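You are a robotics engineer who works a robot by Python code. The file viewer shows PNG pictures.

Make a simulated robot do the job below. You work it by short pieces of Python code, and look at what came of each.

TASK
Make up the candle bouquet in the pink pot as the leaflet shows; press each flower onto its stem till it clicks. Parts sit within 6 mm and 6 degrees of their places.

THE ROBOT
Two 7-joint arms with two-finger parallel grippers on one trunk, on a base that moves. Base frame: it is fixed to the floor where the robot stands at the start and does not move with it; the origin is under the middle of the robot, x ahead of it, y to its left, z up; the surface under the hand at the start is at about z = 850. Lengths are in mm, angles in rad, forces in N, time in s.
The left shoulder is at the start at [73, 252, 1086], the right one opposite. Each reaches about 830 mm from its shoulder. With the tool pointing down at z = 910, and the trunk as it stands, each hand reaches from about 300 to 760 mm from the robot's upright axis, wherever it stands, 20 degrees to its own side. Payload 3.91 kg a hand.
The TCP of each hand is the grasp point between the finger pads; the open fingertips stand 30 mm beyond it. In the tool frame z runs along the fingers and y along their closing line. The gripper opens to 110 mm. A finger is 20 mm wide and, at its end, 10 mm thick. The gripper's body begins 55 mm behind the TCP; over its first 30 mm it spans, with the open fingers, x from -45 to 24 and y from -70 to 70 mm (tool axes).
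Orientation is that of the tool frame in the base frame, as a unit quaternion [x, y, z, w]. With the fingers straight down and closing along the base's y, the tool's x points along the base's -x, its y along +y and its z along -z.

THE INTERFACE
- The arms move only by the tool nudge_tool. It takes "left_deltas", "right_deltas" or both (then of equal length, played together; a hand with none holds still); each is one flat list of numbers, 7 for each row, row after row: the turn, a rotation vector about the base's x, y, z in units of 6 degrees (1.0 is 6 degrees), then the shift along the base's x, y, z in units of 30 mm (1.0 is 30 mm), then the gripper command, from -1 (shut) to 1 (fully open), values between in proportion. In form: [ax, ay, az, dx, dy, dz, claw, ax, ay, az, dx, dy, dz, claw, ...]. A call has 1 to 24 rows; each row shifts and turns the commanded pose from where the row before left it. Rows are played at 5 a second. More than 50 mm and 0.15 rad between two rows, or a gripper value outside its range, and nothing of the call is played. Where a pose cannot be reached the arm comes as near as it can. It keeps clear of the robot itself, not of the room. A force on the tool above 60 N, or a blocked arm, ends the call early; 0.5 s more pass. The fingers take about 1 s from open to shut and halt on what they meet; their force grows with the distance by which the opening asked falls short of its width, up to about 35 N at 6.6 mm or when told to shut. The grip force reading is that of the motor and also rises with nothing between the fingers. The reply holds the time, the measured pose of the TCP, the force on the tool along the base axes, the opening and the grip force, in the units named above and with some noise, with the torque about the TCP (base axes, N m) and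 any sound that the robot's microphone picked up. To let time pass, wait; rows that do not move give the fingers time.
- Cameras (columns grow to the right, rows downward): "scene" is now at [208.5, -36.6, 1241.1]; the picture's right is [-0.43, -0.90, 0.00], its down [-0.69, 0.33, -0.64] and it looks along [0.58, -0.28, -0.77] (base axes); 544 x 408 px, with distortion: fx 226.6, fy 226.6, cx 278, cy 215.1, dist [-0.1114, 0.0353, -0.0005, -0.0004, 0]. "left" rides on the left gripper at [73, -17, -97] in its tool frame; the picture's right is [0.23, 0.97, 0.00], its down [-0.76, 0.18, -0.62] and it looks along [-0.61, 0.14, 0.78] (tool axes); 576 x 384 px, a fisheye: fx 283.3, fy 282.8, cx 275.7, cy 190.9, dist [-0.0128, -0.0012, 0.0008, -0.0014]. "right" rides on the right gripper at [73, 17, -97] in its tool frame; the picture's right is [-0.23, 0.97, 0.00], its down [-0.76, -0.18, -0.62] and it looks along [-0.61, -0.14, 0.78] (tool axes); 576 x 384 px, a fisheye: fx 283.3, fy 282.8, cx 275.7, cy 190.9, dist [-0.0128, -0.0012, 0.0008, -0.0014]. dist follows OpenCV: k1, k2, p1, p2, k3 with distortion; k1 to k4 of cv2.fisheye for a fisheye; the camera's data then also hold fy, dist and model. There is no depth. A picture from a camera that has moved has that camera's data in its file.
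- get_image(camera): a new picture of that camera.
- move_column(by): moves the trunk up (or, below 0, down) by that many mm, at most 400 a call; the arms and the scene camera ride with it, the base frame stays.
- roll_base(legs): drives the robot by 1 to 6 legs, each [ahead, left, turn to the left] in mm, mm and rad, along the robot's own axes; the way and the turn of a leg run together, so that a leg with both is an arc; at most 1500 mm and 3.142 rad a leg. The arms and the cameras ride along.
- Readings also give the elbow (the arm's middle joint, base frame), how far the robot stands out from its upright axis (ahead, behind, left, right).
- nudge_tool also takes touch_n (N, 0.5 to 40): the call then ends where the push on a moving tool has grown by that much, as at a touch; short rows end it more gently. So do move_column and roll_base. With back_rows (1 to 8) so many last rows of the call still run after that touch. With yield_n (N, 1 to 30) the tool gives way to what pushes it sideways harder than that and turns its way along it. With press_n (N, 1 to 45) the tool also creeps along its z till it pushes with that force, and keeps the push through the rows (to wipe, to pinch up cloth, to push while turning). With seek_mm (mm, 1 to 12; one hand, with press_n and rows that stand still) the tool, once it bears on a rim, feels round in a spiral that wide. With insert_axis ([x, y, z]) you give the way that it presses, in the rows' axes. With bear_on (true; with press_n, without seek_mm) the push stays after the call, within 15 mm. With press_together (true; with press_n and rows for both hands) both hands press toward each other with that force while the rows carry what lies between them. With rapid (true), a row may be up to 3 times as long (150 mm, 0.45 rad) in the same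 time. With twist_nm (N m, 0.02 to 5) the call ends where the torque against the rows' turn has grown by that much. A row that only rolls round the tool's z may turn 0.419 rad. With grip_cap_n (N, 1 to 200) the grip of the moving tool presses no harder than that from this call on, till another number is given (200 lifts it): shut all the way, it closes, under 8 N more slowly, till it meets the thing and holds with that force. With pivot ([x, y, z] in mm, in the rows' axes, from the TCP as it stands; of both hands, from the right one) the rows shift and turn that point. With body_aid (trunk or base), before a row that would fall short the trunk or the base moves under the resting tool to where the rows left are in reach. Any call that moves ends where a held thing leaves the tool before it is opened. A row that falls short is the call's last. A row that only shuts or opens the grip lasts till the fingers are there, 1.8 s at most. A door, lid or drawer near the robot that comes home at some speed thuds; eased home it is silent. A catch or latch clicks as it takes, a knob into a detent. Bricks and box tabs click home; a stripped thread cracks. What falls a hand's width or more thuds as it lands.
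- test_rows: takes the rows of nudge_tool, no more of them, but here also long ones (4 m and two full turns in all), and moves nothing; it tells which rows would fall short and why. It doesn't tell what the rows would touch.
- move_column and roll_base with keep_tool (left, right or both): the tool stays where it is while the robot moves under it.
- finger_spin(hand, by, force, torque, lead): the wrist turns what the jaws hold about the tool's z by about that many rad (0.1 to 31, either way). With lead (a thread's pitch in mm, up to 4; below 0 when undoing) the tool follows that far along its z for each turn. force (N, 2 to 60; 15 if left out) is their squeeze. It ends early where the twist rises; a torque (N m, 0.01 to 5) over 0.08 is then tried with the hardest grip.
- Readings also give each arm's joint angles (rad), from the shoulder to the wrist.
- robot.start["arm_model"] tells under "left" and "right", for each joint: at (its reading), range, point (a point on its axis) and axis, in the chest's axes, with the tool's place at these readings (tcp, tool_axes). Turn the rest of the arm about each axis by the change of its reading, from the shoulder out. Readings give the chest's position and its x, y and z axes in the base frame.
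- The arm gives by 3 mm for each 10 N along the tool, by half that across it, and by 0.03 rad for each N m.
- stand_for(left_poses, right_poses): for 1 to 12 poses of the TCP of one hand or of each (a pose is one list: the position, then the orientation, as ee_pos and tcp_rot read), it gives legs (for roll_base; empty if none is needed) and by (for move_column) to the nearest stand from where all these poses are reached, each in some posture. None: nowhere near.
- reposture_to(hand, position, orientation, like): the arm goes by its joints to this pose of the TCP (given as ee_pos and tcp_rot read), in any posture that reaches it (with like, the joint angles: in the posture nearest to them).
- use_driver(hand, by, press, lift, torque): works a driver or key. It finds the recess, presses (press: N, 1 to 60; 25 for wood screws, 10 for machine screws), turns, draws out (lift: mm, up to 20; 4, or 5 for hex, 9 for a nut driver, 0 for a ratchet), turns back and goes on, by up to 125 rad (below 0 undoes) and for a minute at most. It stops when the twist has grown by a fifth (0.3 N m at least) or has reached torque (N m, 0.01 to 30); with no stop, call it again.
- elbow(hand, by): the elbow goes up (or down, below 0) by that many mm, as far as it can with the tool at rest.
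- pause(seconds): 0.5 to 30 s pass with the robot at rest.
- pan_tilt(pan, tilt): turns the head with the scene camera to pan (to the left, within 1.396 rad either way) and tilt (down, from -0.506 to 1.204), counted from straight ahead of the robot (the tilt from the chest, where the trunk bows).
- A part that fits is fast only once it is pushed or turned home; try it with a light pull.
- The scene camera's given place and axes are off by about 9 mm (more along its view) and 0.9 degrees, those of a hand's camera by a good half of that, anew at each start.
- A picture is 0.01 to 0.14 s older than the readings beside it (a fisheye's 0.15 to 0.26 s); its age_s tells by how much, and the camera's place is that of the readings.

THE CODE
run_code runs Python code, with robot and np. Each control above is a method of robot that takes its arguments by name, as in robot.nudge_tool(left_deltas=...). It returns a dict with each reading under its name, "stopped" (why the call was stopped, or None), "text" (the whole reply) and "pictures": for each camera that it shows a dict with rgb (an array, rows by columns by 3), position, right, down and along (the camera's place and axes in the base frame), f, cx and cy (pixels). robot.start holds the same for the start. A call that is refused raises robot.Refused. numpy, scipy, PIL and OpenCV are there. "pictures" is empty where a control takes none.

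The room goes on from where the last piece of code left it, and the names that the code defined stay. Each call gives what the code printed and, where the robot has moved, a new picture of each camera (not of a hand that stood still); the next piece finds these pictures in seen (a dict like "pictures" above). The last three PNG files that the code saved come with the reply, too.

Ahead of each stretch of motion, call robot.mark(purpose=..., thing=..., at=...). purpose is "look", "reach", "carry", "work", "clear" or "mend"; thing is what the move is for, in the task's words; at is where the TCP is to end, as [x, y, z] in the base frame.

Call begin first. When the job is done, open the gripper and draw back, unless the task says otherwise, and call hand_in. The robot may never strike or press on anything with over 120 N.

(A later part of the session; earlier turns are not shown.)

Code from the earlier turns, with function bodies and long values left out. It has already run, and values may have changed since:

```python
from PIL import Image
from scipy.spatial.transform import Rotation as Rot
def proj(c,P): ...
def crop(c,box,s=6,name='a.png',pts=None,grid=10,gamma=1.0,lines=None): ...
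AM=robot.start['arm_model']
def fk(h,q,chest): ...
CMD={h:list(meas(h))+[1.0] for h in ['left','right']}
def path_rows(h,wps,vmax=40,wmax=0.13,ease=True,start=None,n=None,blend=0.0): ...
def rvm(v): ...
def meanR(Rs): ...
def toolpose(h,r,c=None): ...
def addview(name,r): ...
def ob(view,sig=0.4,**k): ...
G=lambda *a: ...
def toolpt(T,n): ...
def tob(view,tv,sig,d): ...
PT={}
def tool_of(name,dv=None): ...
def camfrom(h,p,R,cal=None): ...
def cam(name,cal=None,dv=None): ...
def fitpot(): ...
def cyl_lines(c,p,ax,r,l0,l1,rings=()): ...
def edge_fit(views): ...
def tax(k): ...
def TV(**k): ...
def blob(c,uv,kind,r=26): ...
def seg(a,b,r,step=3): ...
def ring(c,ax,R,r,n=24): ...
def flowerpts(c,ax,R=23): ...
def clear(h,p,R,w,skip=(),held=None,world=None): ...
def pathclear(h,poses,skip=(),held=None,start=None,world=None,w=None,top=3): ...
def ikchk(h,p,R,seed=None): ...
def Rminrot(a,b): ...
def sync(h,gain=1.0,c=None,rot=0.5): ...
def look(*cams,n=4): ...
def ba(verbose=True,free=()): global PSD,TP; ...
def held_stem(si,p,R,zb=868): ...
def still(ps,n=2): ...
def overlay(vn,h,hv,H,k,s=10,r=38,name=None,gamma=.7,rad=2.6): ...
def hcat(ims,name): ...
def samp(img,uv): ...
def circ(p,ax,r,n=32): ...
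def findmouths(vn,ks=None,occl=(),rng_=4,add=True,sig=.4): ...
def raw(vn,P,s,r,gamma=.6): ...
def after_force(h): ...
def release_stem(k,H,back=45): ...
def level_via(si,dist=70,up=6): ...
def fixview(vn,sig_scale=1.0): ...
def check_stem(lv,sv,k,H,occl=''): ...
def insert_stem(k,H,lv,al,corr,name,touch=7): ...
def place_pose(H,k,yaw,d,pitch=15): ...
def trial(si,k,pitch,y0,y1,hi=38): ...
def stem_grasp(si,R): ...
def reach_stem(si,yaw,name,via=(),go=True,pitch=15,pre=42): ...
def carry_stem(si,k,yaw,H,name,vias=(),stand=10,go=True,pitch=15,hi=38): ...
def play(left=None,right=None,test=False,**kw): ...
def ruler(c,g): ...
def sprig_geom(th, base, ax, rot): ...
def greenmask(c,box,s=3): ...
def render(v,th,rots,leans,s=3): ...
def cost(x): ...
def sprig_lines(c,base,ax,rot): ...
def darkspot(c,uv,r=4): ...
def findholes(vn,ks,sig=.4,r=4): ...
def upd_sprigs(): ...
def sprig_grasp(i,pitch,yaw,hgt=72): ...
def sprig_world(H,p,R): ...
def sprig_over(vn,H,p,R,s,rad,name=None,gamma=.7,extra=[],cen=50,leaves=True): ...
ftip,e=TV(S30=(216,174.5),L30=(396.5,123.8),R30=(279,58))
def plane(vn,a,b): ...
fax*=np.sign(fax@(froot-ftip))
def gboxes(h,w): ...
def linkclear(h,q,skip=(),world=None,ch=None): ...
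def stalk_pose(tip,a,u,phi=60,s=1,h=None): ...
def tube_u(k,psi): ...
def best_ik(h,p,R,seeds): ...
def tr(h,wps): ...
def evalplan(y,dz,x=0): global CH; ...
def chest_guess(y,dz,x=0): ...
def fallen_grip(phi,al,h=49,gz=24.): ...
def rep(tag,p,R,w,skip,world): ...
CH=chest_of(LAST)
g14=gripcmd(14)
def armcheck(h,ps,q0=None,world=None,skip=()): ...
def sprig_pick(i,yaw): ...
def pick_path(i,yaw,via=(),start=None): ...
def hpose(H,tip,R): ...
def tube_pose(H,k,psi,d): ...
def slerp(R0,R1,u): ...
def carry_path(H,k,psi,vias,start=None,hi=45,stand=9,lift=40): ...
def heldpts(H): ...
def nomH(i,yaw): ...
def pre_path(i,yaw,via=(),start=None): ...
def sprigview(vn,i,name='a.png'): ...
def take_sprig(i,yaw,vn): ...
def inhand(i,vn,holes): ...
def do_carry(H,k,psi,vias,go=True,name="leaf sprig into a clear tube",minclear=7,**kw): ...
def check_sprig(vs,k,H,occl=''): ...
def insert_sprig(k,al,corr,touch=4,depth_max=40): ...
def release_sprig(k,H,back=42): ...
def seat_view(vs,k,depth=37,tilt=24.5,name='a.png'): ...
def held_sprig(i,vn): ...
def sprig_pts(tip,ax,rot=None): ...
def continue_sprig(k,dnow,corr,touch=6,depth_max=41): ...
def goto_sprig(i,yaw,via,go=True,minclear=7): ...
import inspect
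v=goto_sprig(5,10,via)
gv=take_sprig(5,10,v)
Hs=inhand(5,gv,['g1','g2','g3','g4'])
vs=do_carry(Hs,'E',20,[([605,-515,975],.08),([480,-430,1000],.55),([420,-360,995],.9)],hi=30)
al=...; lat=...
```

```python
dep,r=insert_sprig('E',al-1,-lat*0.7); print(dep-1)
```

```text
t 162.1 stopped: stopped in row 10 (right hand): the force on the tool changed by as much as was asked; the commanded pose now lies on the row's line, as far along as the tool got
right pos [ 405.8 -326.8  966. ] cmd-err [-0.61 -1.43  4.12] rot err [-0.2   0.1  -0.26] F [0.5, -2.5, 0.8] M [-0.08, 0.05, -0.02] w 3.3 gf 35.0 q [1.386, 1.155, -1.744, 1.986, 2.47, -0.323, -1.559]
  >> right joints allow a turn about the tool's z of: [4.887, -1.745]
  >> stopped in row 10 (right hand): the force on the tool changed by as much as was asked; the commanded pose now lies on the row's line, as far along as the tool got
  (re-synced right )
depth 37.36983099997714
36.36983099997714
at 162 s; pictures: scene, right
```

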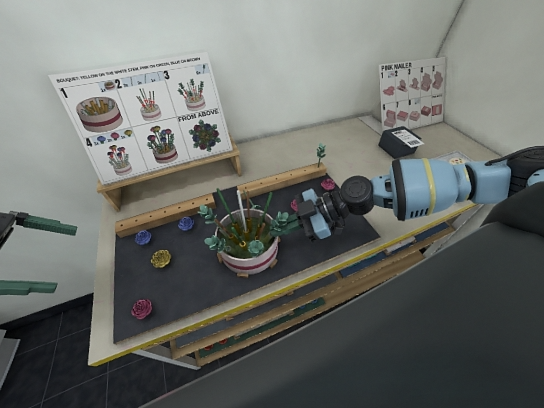

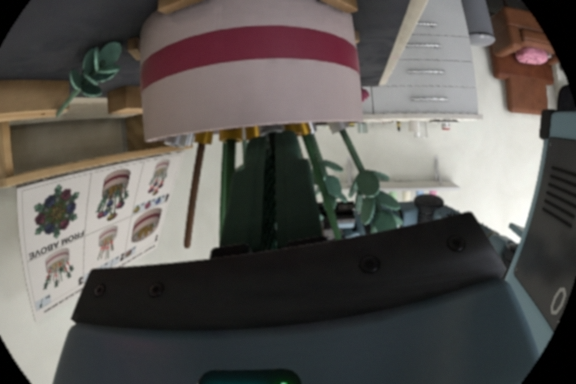

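```python
vs=release_sprig('E',Hs); seat_view(vs,'E',36)
```

```text
t 163.9 stopped: None
right pos [ 394.6 -362.2  986.3] cmd-err [-0.09  0.1   1.27] rot err [-0.2   0.1  -0.26] F [0.3, -0.6, -0.2] M [-0.01, -0.04, 0.02] w 11.1 gf 0.0 q [1.37, 1.274, -1.684, 2.021, 2.492, -0.417, -1.585]
  >> right joints allow a turn about the tool's z of: [4.887, -1.571]
views ['R49', 'L49', 'S49']
at 164 s; pictures: scene, right, a.png
```

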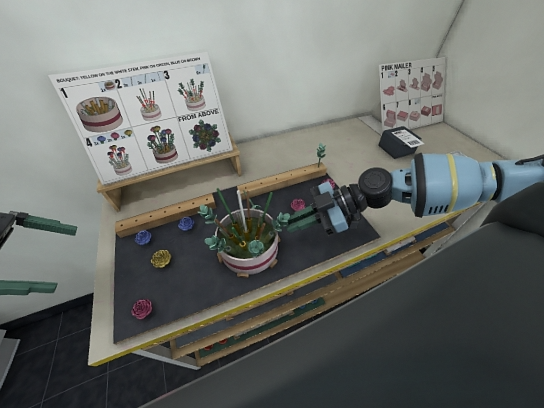

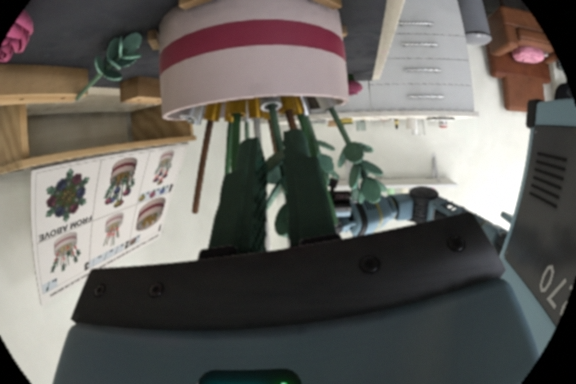

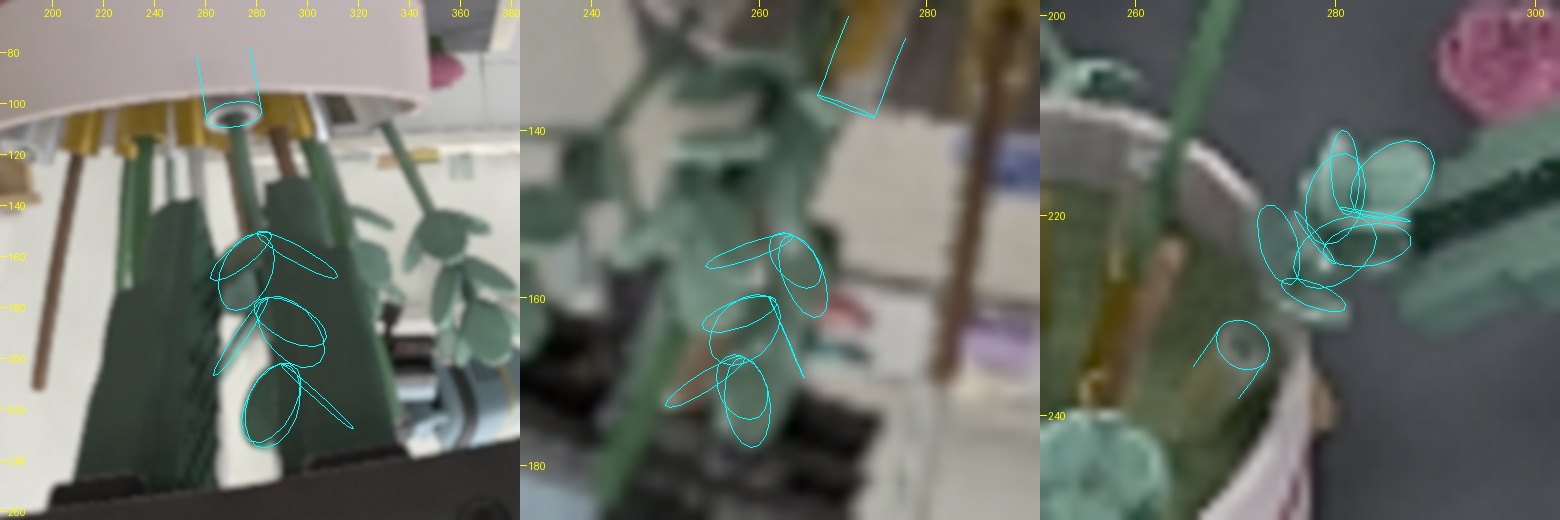

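```python
print(ftip,fax); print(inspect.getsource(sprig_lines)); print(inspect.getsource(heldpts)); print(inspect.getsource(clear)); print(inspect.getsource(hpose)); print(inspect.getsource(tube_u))
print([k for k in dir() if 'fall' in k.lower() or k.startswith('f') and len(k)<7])
ims=[]
for v in ['R48','R49','R44','R41','L49']:
    try:
        c=cam(v); P_=ftip+fax*60; rr=int(85*c['f']/np.linalg.norm(P_-c['position'])); u=np.round(proj(c,P_)[0]).astype(int)
        ims.append(crop(c,(u[0]-rr,u[1]-rr,u[0]+rr,u[1]+rr),260/rr,None,gamma=.7,lines=cyl_lines(c,ftip,fax,2.15,0,69,[(0,2.15)]),grid=10))
    except Exception as e: print(v,e)
hcat(ims[:3],'a.png'); hcat(ims[3:],'b.png')
```

```text
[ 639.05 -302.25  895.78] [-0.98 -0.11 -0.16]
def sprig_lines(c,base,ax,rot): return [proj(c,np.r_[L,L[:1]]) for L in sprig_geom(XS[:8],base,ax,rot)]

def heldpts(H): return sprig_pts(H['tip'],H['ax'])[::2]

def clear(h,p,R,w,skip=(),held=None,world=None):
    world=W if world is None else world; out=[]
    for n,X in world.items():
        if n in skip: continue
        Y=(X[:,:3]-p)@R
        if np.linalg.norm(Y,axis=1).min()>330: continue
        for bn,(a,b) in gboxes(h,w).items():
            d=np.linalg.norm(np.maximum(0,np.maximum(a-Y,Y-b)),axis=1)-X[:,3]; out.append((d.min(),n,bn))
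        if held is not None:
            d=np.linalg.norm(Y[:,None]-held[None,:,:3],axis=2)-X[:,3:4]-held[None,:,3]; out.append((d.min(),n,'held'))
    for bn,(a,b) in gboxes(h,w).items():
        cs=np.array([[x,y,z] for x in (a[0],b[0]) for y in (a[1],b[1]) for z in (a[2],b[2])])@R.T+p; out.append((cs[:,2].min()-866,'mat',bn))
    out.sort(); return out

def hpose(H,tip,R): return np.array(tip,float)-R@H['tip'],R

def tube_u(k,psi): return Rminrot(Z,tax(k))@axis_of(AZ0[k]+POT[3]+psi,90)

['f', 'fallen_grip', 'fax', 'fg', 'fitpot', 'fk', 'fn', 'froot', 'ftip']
at 164 s; pictures: a.png, b.png
```

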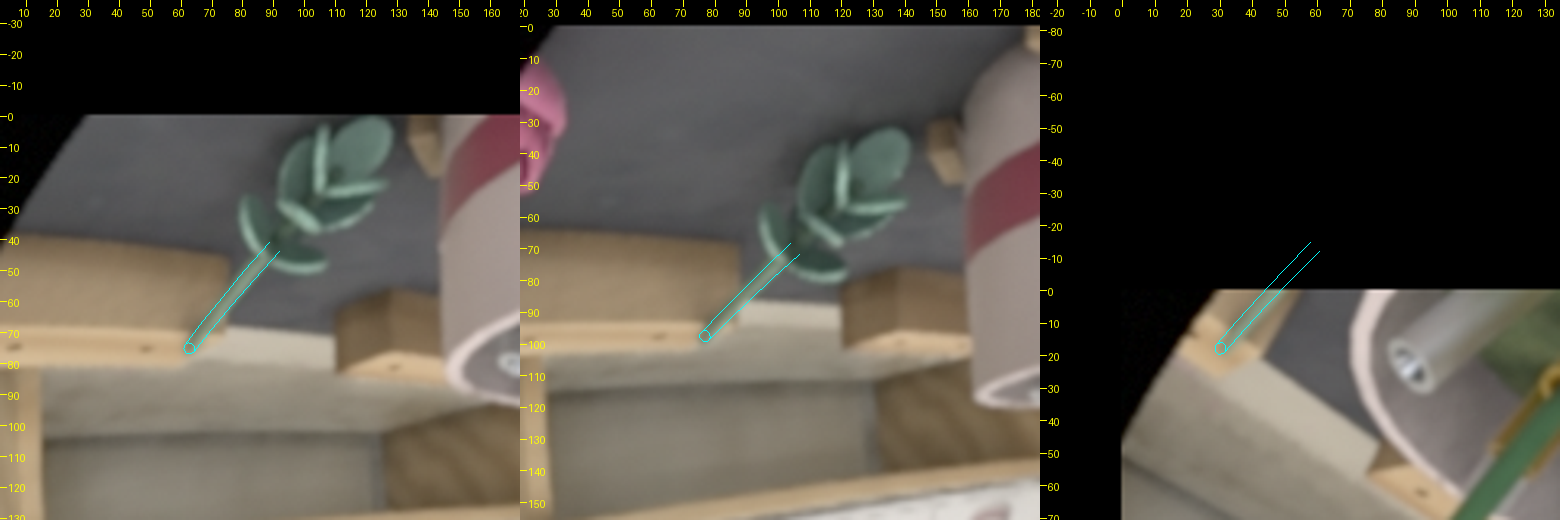

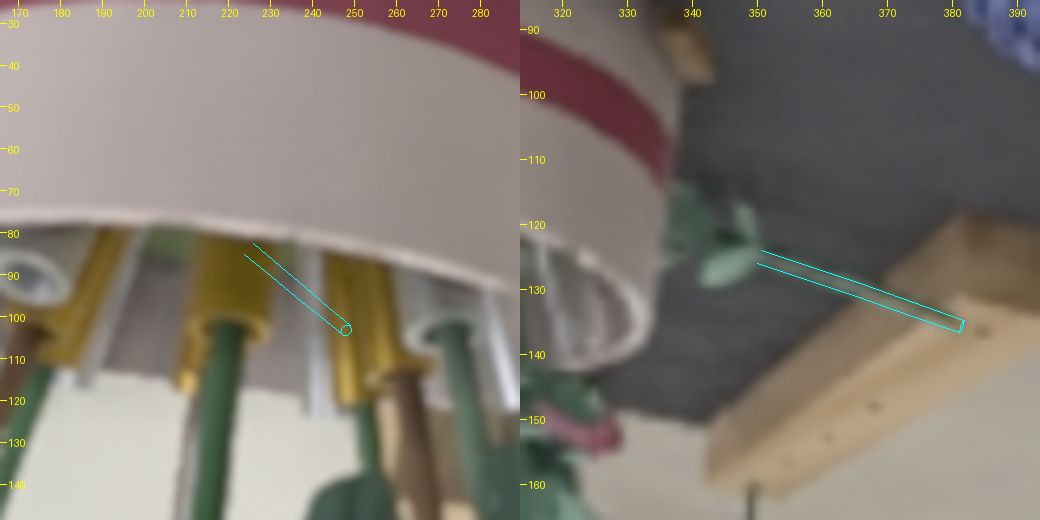

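```python
pg,Rg=fallen_grip(78,22); print(pg,Rg)
print([(round(c[0],1),)+c[1:] for c in clear('right',pg,Rg,14)[:8]])
Hf=dict(tip=(ftip-pg)@Rg,ax=fax@Rg,ref=np.array([0,1.,0])); print(Hf)
print(gboxes('right',14))
for psi in (-105,-90,-75,-60,-45):
    pe,Re=tube_pose(Hf,'C',psi,-37); print(psi,pe,Re[:,2],Re[:,0],[(round(c[0],1),)+c[1:] for c in clear('right',pe,Re,12,skip=['sprig1'])[:5]],np.degrees(np.linalg.norm(Rot.from_matrix(Re@Rg.T).as_rotvec())))
print(CMD['right'])
```

```text
[ 583.61 -317.27  908.69] [[-0.94 -0.16  0.31]
 [-0.03  0.91  0.4 ]
 [-0.35  0.37 -0.86]]
[(np.float64(4.8), 'sprig1', 'tip-'), (np.float64(4.8), 'sprig1', 'tip+'), (np.float64(7.1), 'mat', 'tip-'), (np.float64(16.0), 'mat', 'tip+'), (np.float64(16.0), 'sprig1', 'fin+'), (np.float64(16.0), 'sprig1', 'fin-'), (np.float64(16.1), 'pot', 'cam'), (np.float64(19.4), 'stemd', 'upper')]
{'tip': array([-47.93,   0.  ,  34.19]), 'ax': array([ 0.98,  0.  , -0.21]), 'ref': array([0., 1., 0.])}
{'tip+': (array([-10.,   7.,   0.]), array([10., 17., 30.])), 'tip-': (array([-10., -17.,   0.]), array([10., -7., 30.])), 'fin+': (array([-10.,   7., -55.]), array([10., 25.,  0.])), 'fin-': (array([-10., -25., -55.]), array([10., -7.,  0.])), 'body': (array([-45., -62., -85.]), array([ 24.,  62., -55.])), 'upper': (array([ -48.,  -66., -125.]), array([ 40.,  66., -85.])), 'wrist': (array([ -45.,  -45., -190.]), array([  45.,   45., -125.])), 'cam': (array([  55.,   -1., -135.]), array([ 98.,  35., -82.])), 'brk': (array([  40.,    5., -175.]), array([  92.,   29., -125.]))}
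-105 [ 513.1  -271.4   963.04] [ 0.19  0.94 -0.29] [0.42 0.18 0.89] [(np.float64(-2.5), 'stemd', 'fin-'), (np.float64(-0.2), 'steme', 'body'), (np.float64(0.4), 'pot', 'tip+'), (np.float64(1.3), 'tubeC', 'tip+'), (np.float64(1.3), 'tubeC', 'tip-')] 141.7102045314939
-90 [ 518.7  -272.42  960.77] [-0.04  0.98 -0.19] [0.37 0.19 0.91] [(np.float64(0.4), 'pot', 'tip+'), (np.float64(1.3), 'tubeC', 'tip-'), (np.float64(1.4), 'tubeC', 'tip+'), (np.float64(4.8), 'stemd', 'fin-'), (np.float64(8.0), 'pot', 'fin+')] 136.16318812582222
-75 [ 524.36 -271.85  958.49] [-0.27  0.96 -0.1 ] [0.32 0.19 0.93] [(np.float64(0.6), 'pot', 'tip+'), (np.float64(1.3), 'tubeC', 'tip+'), (np.float64(1.3), 'tubeC', 'tip-'), (np.float64(7.7), 'pot', 'fin+'), (np.float64(12.1), 'pot', 'fin-')] 131.31046440222394
-60 [ 529.7  -269.72  956.37] [-0.5   0.87 -0.01] [0.28 0.17 0.95] [(np.float64(-1.0), 'racks', 'upper'), (np.float64(1.3), 'tubeC', 'tip-'), (np.float64(1.4), 'tubeC', 'tip+'), (np.float64(1.5), 'pot', 'tip+'), (np.float64(8.2), 'pot', 'fin+')] 127.2667210255774
-45 [ 534.35 -266.17  954.55] [-0.69  0.72  0.07] [0.24 0.14 0.96] [(np.float64(-2.0), 'racks', 'upper'), (np.float64(-2.0), 'racks', 'wrist'), (np.float64(1.3), 'tubeC', 'tip+'), (np.float64(1.3), 'tubeC', 'tip-'), (np.float64(2.3), 'pot', 'tip+')] 124.13878068783225
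[array([ 394.69, -362.3 ,  985.03]), array([[ 0.  , -0.96,  0.27],
       [-0.47,  0.23,  0.85],
       [-0.88, -0.13, -0.45]]), -0.8]
at 164 s; pictures: none, as the robot has not moved
```

```python
p,R,_=CMD['right']; z=R[:,2]; zg=Rg[:,2]
via=[(p-z*28,R,g14),(np.array([470,-425,1010.]),slerp(R,Rg,.45),g14),(np.array([560,-375,1000.]),slerp(R,Rg,.95),g14),(pg-zg*62,Rg,g14),(pg-zg*34,Rg,g14)]
ps_pre=path_rows('right',via,vmax=32,wmax=.12,blend=.5)
print(len(ps_pre),pathclear('right',ps_pre,top=6)); ac=armcheck('right',ps_pre+[(pg,Rg,g14)]); print(ac)
print(tr('right',ps_pre+[(pg,Rg,g14)]))
def fallen_carry(H,psi,start):
    p,R,_=start; p1,R1=tube_pose(H,'C',psi,32); p2,_=tube_pose(H,'C',psi,9)
    wp=[(p+np.array([8,-8,45.]),R,-1),(np.array([590,-345,1010.]),slerp(R,R1,.25),-1),(np.array([585,-330,1045.]),slerp(R,R1,.7),-1),(p1,R1,-1),(p2,R1,-1)]
    return path_rows('right',wp,vmax=36,wmax=.125,blend=.6,start=start)
for psi in (-70,-75,-80):
    ps=fallen_carry(Hf,psi,(pg,Rg,-1)); pe,Re=tube_pose(Hf,'C',psi,-37)
    print(psi,len(ps),pathclear('right',ps,skip=['sprig1','tubeC'],held=heldpts(Hf),start=(pg,Rg,-1),w=4,top=7))
    print(armcheck('right',ps+[(pe,Re,-1),(pe-Re[:,2]*45,Re,-1)],q0=ac['q'],skip=['sprig1']))
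    print([(round(c[0],1),)+c[1:] for c in clear('right',pe,Re,12,skip=['sprig1','tubeC'])[:8]],[(round(c[0],1),)+c[1:] for c in clear('right',pe-Re[:,2]*45,Re,12,skip=['sprig1','tubeC'])[:4]])
    print(tr('right',[(pg-zg*34,Rg,g14),(pg,Rg,g14)]+ps[2::2]+[(pe,Re,-1),(pe-Re[:,2]*45,Re,-1)]))
```

```text
15 [(2.6, 'sprE', 'tip+', 0), (3.1, 'sprE', 'tip-', 0), (17.8, 'sprig1', 'tip+', 14), (17.9, 'sprig1', 'tip-', 14), (22.6, 'sprE', 'fin+', 0), (23.0, 'sprE', 'fin-', 0)]
{'margin': (0.38, 'j5', 0), 'link': (51, 'steme', 'fore', 15), 'bad': [], 'q': array([ 1.39,  0.62, -1.51,  1.33,  1.45, -0.83,  0.56])}
every row is in reach
-70 22 [(4.8, 'racks', 'held', 0), (10.5, 'pot', 'held', 0), (13.1, 'mat', 'tip-', 0), (18.3, 'mat', 'tip+', 0), (19.2, 'stemd', 'upper', 0), (20.3, 'pot', 'cam', 0), (24.0, 'stemd', 'fin-', 21)]
{'margin': (0.01, 'j4', 12), 'link': (28, 'racks', 'fore', 22), 'bad': [(11, 4), (12, 12), (13, 18), (14, 22), (15, 21), (16, 18), (17, 16), (18, 12), (19, 7), (23, 19)], 'q': array([ 1.19,  0.23, -0.54,  0.34,  1.98, -1.93,  1.61])}
[(np.float64(0.9), 'pot', 'tip+'), (np.float64(7.7), 'pot', 'fin+'), (np.float64(10.9), 'pot', 'fin-'), (np.float64(11.2), 'pot', 'tip-'), (np.float64(15.6), 'stemd', 'fin-'), (np.float64(16.5), 'tubed', 'tip-'), (np.float64(16.7), 'stemd', 'tip-'), (np.float64(16.7), 'racks', 'upper')] [(np.float64(8.9), 'racks', 'upper'), (np.float64(13.3), 'pot', 'tip-'), (np.float64(15.6), 'pot', 'tip+'), (np.float64(19.6), 'racks', 'body')]
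right hand would fall short: row 8, 9, 10, 11, 12, 13, 14 (row 8: the arm is stretched; short by 4.0 mm and 0.122 rad; the last pose is in reach with the trunk moved by -100.0 mm; with body_aid the robot looks for a place from which the rows are in reach)
-75 22 [(4.8, 'racks', 'held', 0), (10.5, 'pot', 'held', 0), (13.1, 'mat', 'tip-', 0), (18.3, 'mat', 'tip+', 0), (19.2, 'stemd', 'upper', 0), (20.4, 'pot', 'cam', 0), (21.3, 'stemd', 'fin-', 21)]
{'margin': (0.01, 'j4', 13), 'link': (31, 'pink2', 'fore', 22), 'bad': [(12, 2), (13, 9), (14, 12), (15, 11), (16, 10)], 'q': array([ 1.18,  0.25, -0.63,  0.36,  2.07, -1.85,  1.61])}
[(np.float64(0.6), 'pot', 'tip+'), (np.float64(7.7), 'pot', 'fin+'), (np.float64(12.1), 'pot', 'fin-'), (np.float64(12.6), 'pot', 'tip-'), (np.float64(13.0), 'stemd', 'fin-'), (np.float64(15.8), 'stemd', 'tip-'), (np.float64(16.4), 'tubed', 'tip-'), (np.float64(19.5), 'tubec', 'tip-')] [(np.float64(13.7), 'pot', 'tip-'), (np.float64(14.6), 'pot', 'tip+'), (np.float64(19.5), 'racks', 'upper'), (np.float64(28.1), 'stemd', 'tip-')]
right hand would fall short: row 9, 10 (row 9: the arm is stretched; short by 8.0 mm and 0.244 rad; another posture of the arm reaches the last pose; with body_aid the robot looks for a place from which the rows are in reach)
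-80 22 [(4.9, 'racks', 'held', 0), (10.5, 'pot', 'held', 0), (13.2, 'mat', 'tip-', 0), (18.4, 'mat', 'tip+', 0), (18.7, 'stemd', 'fin-', 21), (19.2, 'stemd', 'upper', 0), (20.4, 'pot', 'cam', 0)]
{'margin': (0.01, 'j4', 15), 'link': (28, 'racks', 'fore', 22), 'bad': [(16, 3), (17, 6), (18, 10), (19, 14), (20, 18), (21, 19), (22, 18), (23, 12)], 'q': array([ 1.3 ,  0.17, -0.52,  0.04,  1.89, -1.9 ,  1.48])}
[(np.float64(0.3), 'pot', 'tip+'), (np.float64(7.8), 'pot', 'fin+'), (np.float64(10.3), 'stemd', 'fin-'), (np.float64(13.6), 'pot', 'fin-'), (np.float64(14.2), 'pot', 'tip-'), (np.float64(14.8), 'stemd', 'tip-'), (np.float64(16.3), 'tubed', 'tip-'), (np.float64(18.3), 'pot', 'body')] [(np.float64(13.9), 'pot', 'tip+'), (np.float64(14.3), 'pot', 'tip-'), (np.float64(24.8), 'stemd', 'tip-'), (np.float64(27.2), 'tubeD', 'tip-')]
every row is in reach
at 164 s; pictures: scene
```

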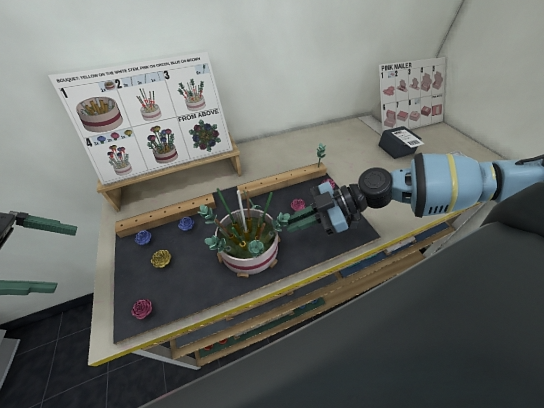

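```python
pg,Rg=fallen_grip(78,24,h=51); zg=Rg[:,2]
print([(round(c[0],1),)+c[1:] for c in clear('right',pg,Rg,14)[:8]])
Hf=dict(tip=(ftip-pg)@Rg,ax=fax@Rg,ref=np.array([0,1.,0]))
via=[(p-z*28,R,g14),(np.array([470,-425,1010.]),slerp(R,Rg,.45),g14),(np.array([560,-375,1000.]),slerp(R,Rg,.95),g14),(pg-zg*62,Rg,g14),(pg-zg*34,Rg,g14)]
ps_pre=path_rows('right',via,vmax=32,wmax=.12,blend=.5); ac=armcheck('right',ps_pre+[(pg,Rg,g14)])
def fallen_carry(H,psi,start,hi=26):
    p,R,_=start; p1,R1=tube_pose(H,'C',psi,hi); p2,_=tube_pose(H,'C',psi,9)
    wp=[(p+np.array([4,-10,45.]),R,-1),(np.array([578,-345,1000.]),slerp(R,R1,.25),-1),(np.array([560,-325,1035.]),slerp(R,R1,.7),-1),(p1,R1,-1),(p2,R1,-1)]
    return path_rows('right',wp,vmax=36,wmax=.125,blend=.6,start=start)
for psi in (-80,-83,-86):
    ps=fallen_carry(Hf,psi,(pg,Rg,-1)); pe,Re=tube_pose(Hf,'C',psi,-37)
    print(psi,len(ps),pathclear('right',ps,skip=['sprig1','tubeC'],held=heldpts(Hf),start=(pg,Rg,-1),w=4,top=8))
    print(armcheck('right',ps+[(pe,Re,-1),(pe-Re[:,2]*45,Re,-1)],q0=ac['q'],skip=['sprig1']))
    print([(round(c[0],1),)+c[1:] for c in clear('right',pe,Re,12,skip=['sprig1','tubeC'])[:5]])
    print(tr('right',[(pg-zg*34,Rg,g14),(pg,Rg,g14)]+ps[2:]+[(pe,Re,-1),(pe-Re[:,2]*45,Re,-1)]))
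    _,_,pts,_=fk('right',armcheck('right',ps,q0=ac['q'])['q'],CH); print(np.round(pts))
print(AM['right']['range'])
```

```text
[(np.float64(4.8), 'sprig1', 'tip-'), (np.float64(4.8), 'sprig1', 'tip+'), (np.float64(6.3), 'mat', 'tip-'), (np.float64(14.8), 'sprig1', 'fin+'), (np.float64(14.9), 'sprig1', 'fin-'), (np.float64(16.0), 'mat', 'tip+'), (np.float64(16.8), 'pot', 'cam'), (np.float64(22.3), 'stemd', 'upper')]
-80 22 [(4.8, 'racks', 'held', 0), (10.2, 'pot', 'held', 0), (12.5, 'mat', 'tip-', 0), (17.9, 'stemd', 'held', 9), (18.2, 'mat', 'tip+', 0), (19.0, 'stemd', 'fin-', 21), (21.0, 'pot', 'cam', 0), (22.1, 'stemd', 'upper', 0)]
{'margin': (0.33, 'j6', 14), 'link': (35, 'pink2', 'fore', 22), 'bad': [], 'q': array([ 1.05,  0.39, -0.69,  0.73,  2.18, -1.65,  1.78])}
[(np.float64(2.3), 'pot', 'tip+'), (np.float64(9.8), 'pot', 'fin+'), (np.float64(10.4), 'stemd', 'fin-'), (np.float64(15.1), 'stemd', 'tip-'), (np.float64(15.2), 'pot', 'fin-')]
every row is in reach
[[  15. -329. 1247.]
 [  14. -399. 1247.]
 [  87. -437. 1190.]
 [ 276. -506. 1068.]
 [ 375. -504. 1041.]
 [ 578. -458. 1028.]
 [ 567. -404. 1021.]]
-83 22 [(4.8, 'racks', 'held', 0), (10.3, 'pot', 'held', 0), (12.6, 'mat', 'tip-', 0), (17.4, 'stemd', 'held', 9), (17.5, 'stemd', 'fin-', 21), (18.2, 'mat', 'tip+', 0), (21.0, 'pot', 'cam', 0), (22.1, 'stemd', 'upper', 1)]
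{'margin': (0.38, 'j6', 14), 'link': (37, 'pink2', 'fore', 22), 'bad': [], 'q': array([ 1.  ,  0.44, -0.68,  0.86,  2.18, -1.56,  1.84])}
[(np.float64(2.4), 'pot', 'tip+'), (np.float64(8.8), 'stemd', 'fin-'), (np.float64(9.9), 'pot', 'fin+'), (np.float64(14.3), 'stemd', 'tip-'), (np.float64(16.2), 'pot', 'fin-')]
every row is in reach
[[  15. -329. 1247.]
 [  14. -399. 1247.]
 [  84. -440. 1188.]
 [ 266. -518. 1063.]
 [ 366. -513. 1039.]
 [ 568. -459. 1032.]
 [ 559. -405. 1024.]]
-86 22 [(4.9, 'racks', 'held', 0), (10.3, 'pot', 'held', 0), (12.6, 'mat', 'tip-', 0), (16.2, 'stemd', 'fin-', 21), (17.0, 'stemd', 'held', 9), (18.2, 'mat', 'tip+', 0), (21.1, 'pot', 'cam', 0), (22.1, 'stemd', 'upper', 1)]
{'margin': (0.43, 'j6', 14), 'link': (38, 'pink2', 'fore', 22), 'bad': [], 'q': array([ 0.96,  0.49, -0.67,  0.97,  2.18, -1.47,  1.9 ])}
[(np.float64(2.6), 'pot', 'tip+'), (np.float64(7.2), 'stemd', 'fin-'), (np.float64(10.0), 'pot', 'fin+'), (np.float64(13.4), 'stemd', 'tip-'), (np.float64(14.9), 'pot', 'body')]
every row is in reach
[[  15. -329. 1247.]
 [  14. -399. 1247.]
 [  81. -444. 1187.]
 [ 258. -529. 1058.]
 [ 358. -521. 1037.]
 [ 558. -459. 1036.]
 [ 552. -406. 1027.]]
[[-1.15192, 2.96706], [-0.40143, 2.56563], [-2.56563, 2.56563], [0.03491, 2.51327], [-2.86234, 2.86234], [-2.00713, 2.00713], [-3.00197, 3.00197]]
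at 164 s; pictures: scene
```

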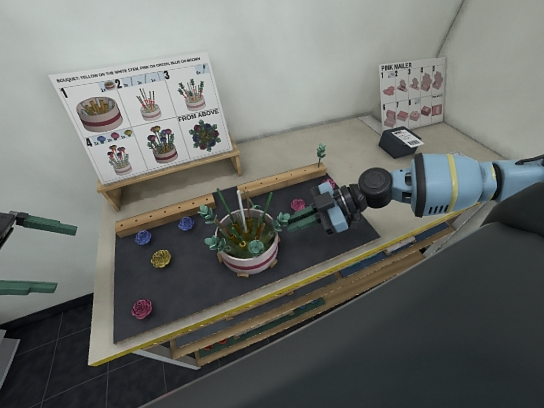

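```python
print(pathclear('right',ps_pre,top=6),ac,tr('right',ps_pre))
robot.mark(purpose="mend",thing="the leaf sprig that fell on the mat: pick it up by its stalk",at=[float(x) for x in pg])
r=play(right=still(ps_pre,2)); print(r['right_elbow'],linkclear('right',r['right_joint angles'])[:2])
vs=look('right','left','scene'); v=vs[0]
def fallenview(v,name='a.png'):
    c=cam(v); p_,R_=tool_of(v)
    P_=ftip+fax*45; u=np.round(proj(c,P_)[0]).astype(int); box=(u[0]-100,u[1]-100,u[0]+100,u[1]+100)
    im=crop(c,box,5,None,gamma=.7,lines=cyl_lines(c,ftip,fax,2.15,0,69,[(0,2.15),(69,2.15)]),pts=proj(c,np.array([PT['g1'],PT['g2'],ftip+fax*51])),grid=10); im.save(name)
fallenview(v)
```

```text
[(2.6, 'sprE', 'tip+', 0), (3.1, 'sprE', 'tip-', 0), (16.1, 'sprig1', 'tip+', 14), (16.2, 'sprig1', 'tip-', 14), (22.6, 'sprE', 'fin+', 0), (23.0, 'sprE', 'fin-', 0)] {'margin': (0.38, 'j5', 0), 'link': (55, 'steme', 'fore', 15), 'bad': [], 'q': array([ 1.38,  0.64, -1.51,  1.33,  1.49, -0.81,  0.52])} every row is in reach
t 167.4 stopped: None
right pos [ 571.7 -332.2  935.8] cmd-err [ 0.15  0.79 -1.13] rot err [ 0.1  -0.13 -0.15] F [-0.2, 0.1, -0.2] M [-0.02, -0.01, 0.01] w 13.8 gf 0.0 q [1.812, 0.63, -2.143, 1.433, 1.936, -0.51, 0.483]
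  >> right joints allow a turn about the tool's z of: [2.967, -3.491]
[298.0, -574.5, 1249.8] [(66.41027243859352, 'steme', 'fore'), (93.39206176370789, 'sprE', 'fore')]
views ['R50', 'L50', 'S50']
at 167 s; pictures: scene, right, a.png
```

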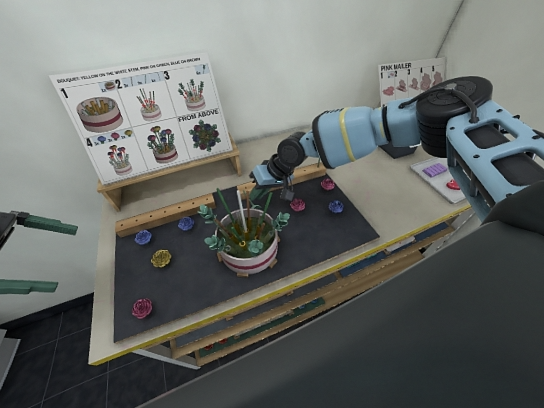

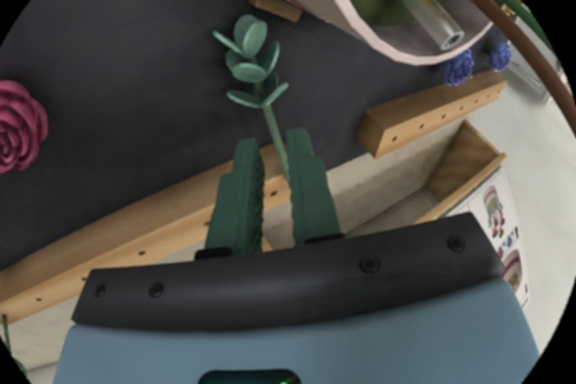

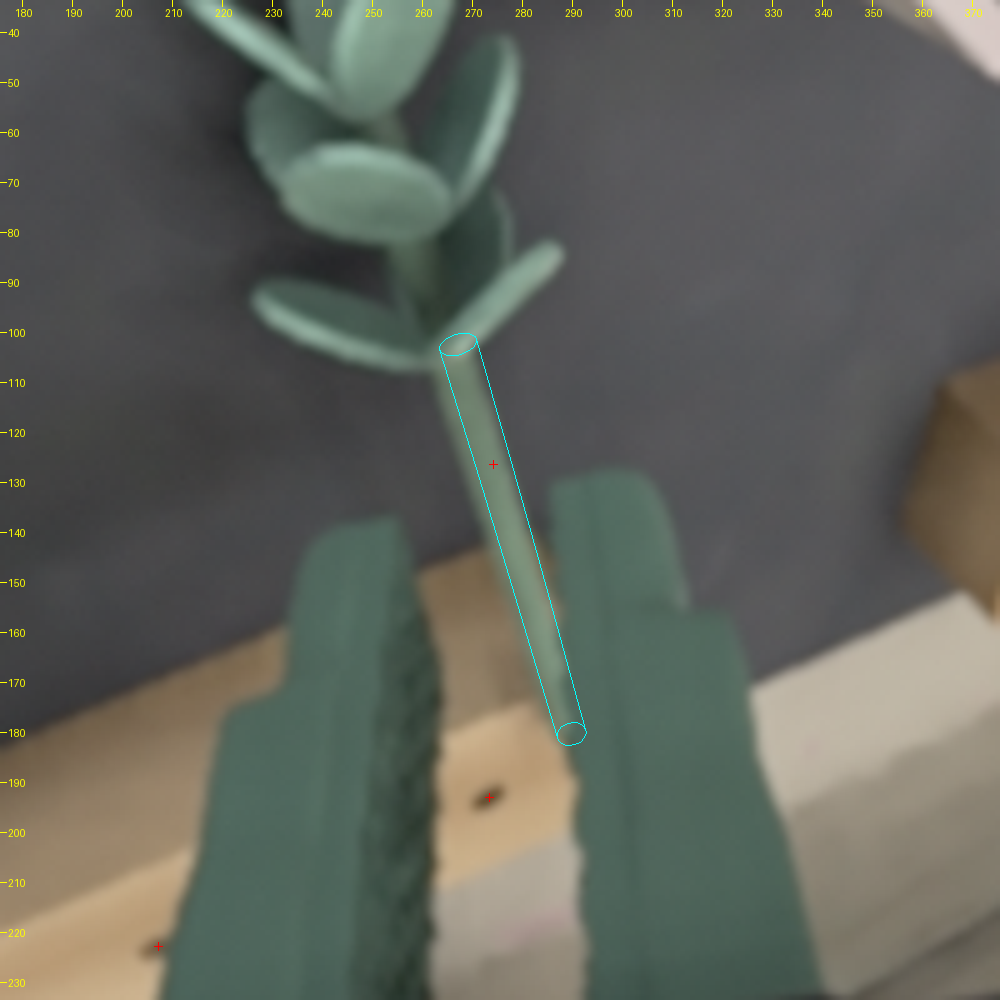

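```python
findholes(v,['g1','g2','g3','g4','s7','s6'],r=5); findmouths(v,ks=['C']); print(fixview(v))
ims=[];ims2=[]
for vv,s in [('R50',10),('R49',12),('R48',12),('L50',12)]:
    c=cam(vv); u=np.round(proj(c,ftip+fax*8)[0]).astype(int); rr=240//s
    ims.append(crop(c,(u[0]-rr,u[1]-rr,u[0]+rr,u[1]+rr),s,None,gamma=.7,lines=cyl_lines(c,ftip,fax,2.15,0,69,[(0,2.15)]),grid=5))
    ims2.append(crop(c,(u[0]-rr,u[1]-rr,u[0]+rr,u[1]+rr),s,None,gamma=.7,grid=5))
Image.fromarray(np.vstack([np.hstack([np.array(i) for i in ims]),np.hstack([np.array(i) for i in ims2])])).save('a.png')
fallenview(v,'b.png')
```

```text
R50 {'g1': (-0.2, 0.2), 'g3': (0.1, 0.2), 's7': (-0.8, 0.8), 's6': (-0.9, 0.9)}
R50 shift [-4. -4.] {}
[-0.94  0.14  0.33 -0.    0.    0.07]
at 167 s; pictures: a.png, b.png
```

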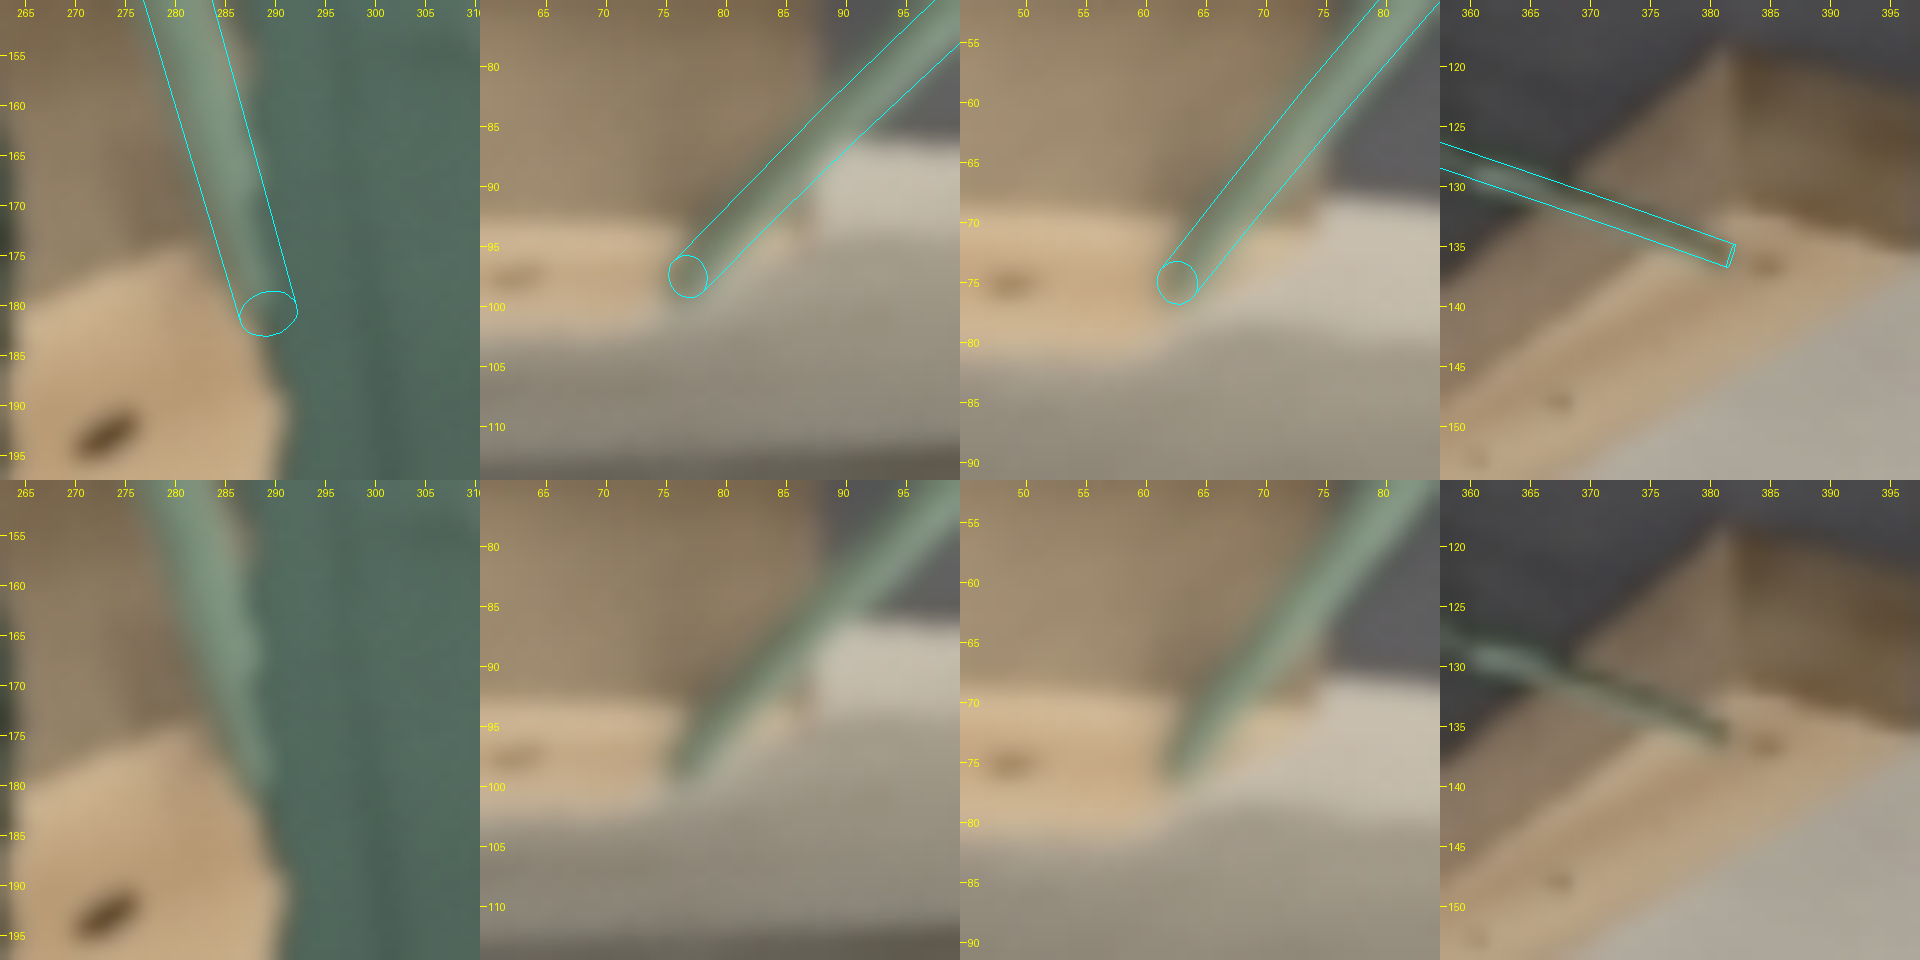

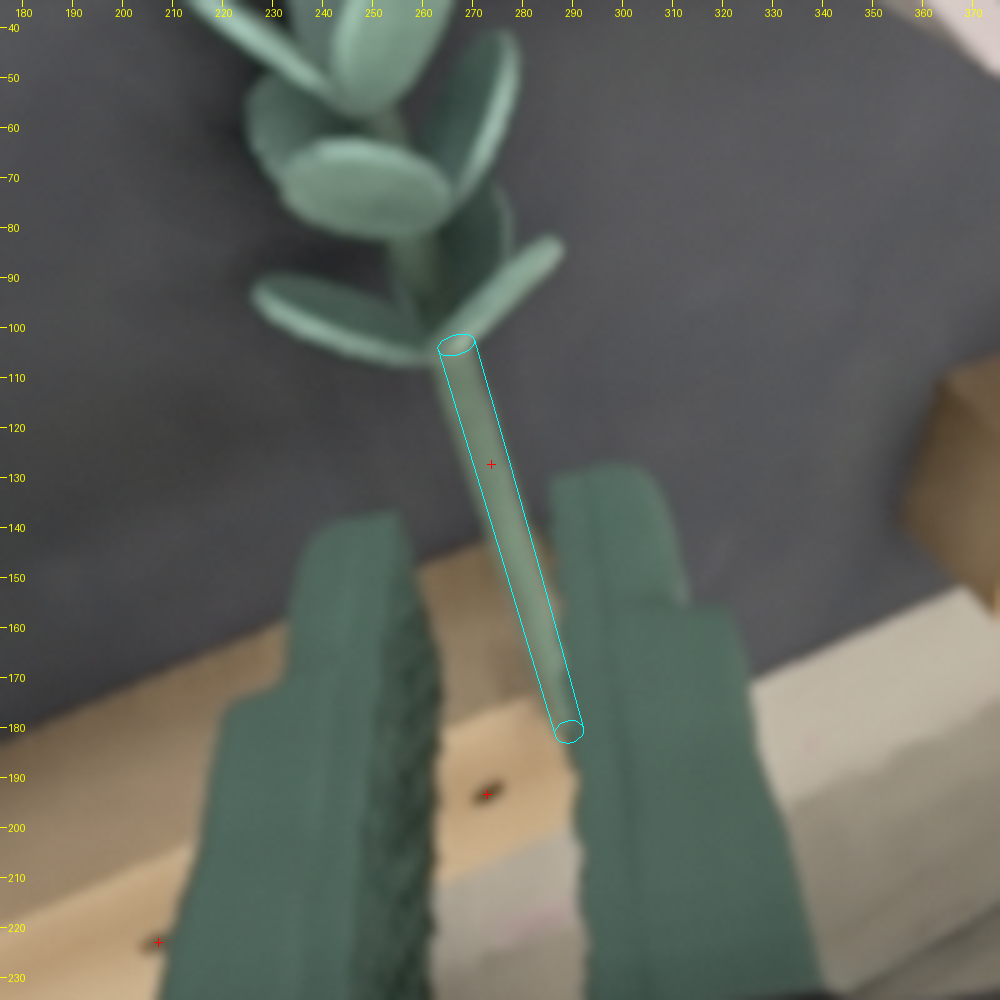

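```python
p_,R_=tool_of(v); print('actual-cmd',p_-CMD['right'][0]); CMD['right'][0]=p_
pg2=pg+np.array([0,-.4,0])
ps=[(pg2-zg*24,Rg,g14),(pg2-zg*11,Rg,g14),(pg2-zg*3,Rg,g14),(pg2,Rg,g14),(pg2,Rg,g14),(pg2,Rg,-1.0),(pg2,Rg,-1.0)]
r=play(right=ps,grip_cap_n=200)
vs=look('right','left','scene'); gv=vs[0]
findholes(gv,['g1','g2','g3','g4','s7','s6'],r=5); print(fixview(gv)); fallenview(gv)
c=cam(vs[1]); P_=ftip+fax*45; u=np.round(proj(c,P_)[0]).astype(int)
crop(c,(u[0]-35,u[1]-35,u[0]+35,u[1]+35),12,'b.png',gamma=.7,lines=cyl_lines(c,ftip,fax,2.15,0,69,[(0,2.15)]),grid=5)
```

```text
actual-cmd [-0.87  0.54 -0.4 ]
t 169.2 stopped: None
right pos [ 582.1 -318.4  909. ] cmd-err [0.32 0.24 0.94] rot err [ 0.08 -0.15 -0.04] F [-1.3, -0.5, -0.3] M [0.01, -0.03, 0.0] w 3.3 gf 35.1 q [1.73, 0.567, -2.108, 1.332, 1.943, -0.497, 0.447]
  >> right joints allow a turn about the tool's z of: [2.967, -3.491]
views ['R51', 'L51', 'S51']
R51 {'g1': (-3.4, 0.4), 's7': (-0.2, 0.6), 's6': (-0.5, 1.0)}
[ 0.41  1.53  0.03 -0.11  0.    0.03]
at 169 s; pictures: scene, right, a.png, b.png
```

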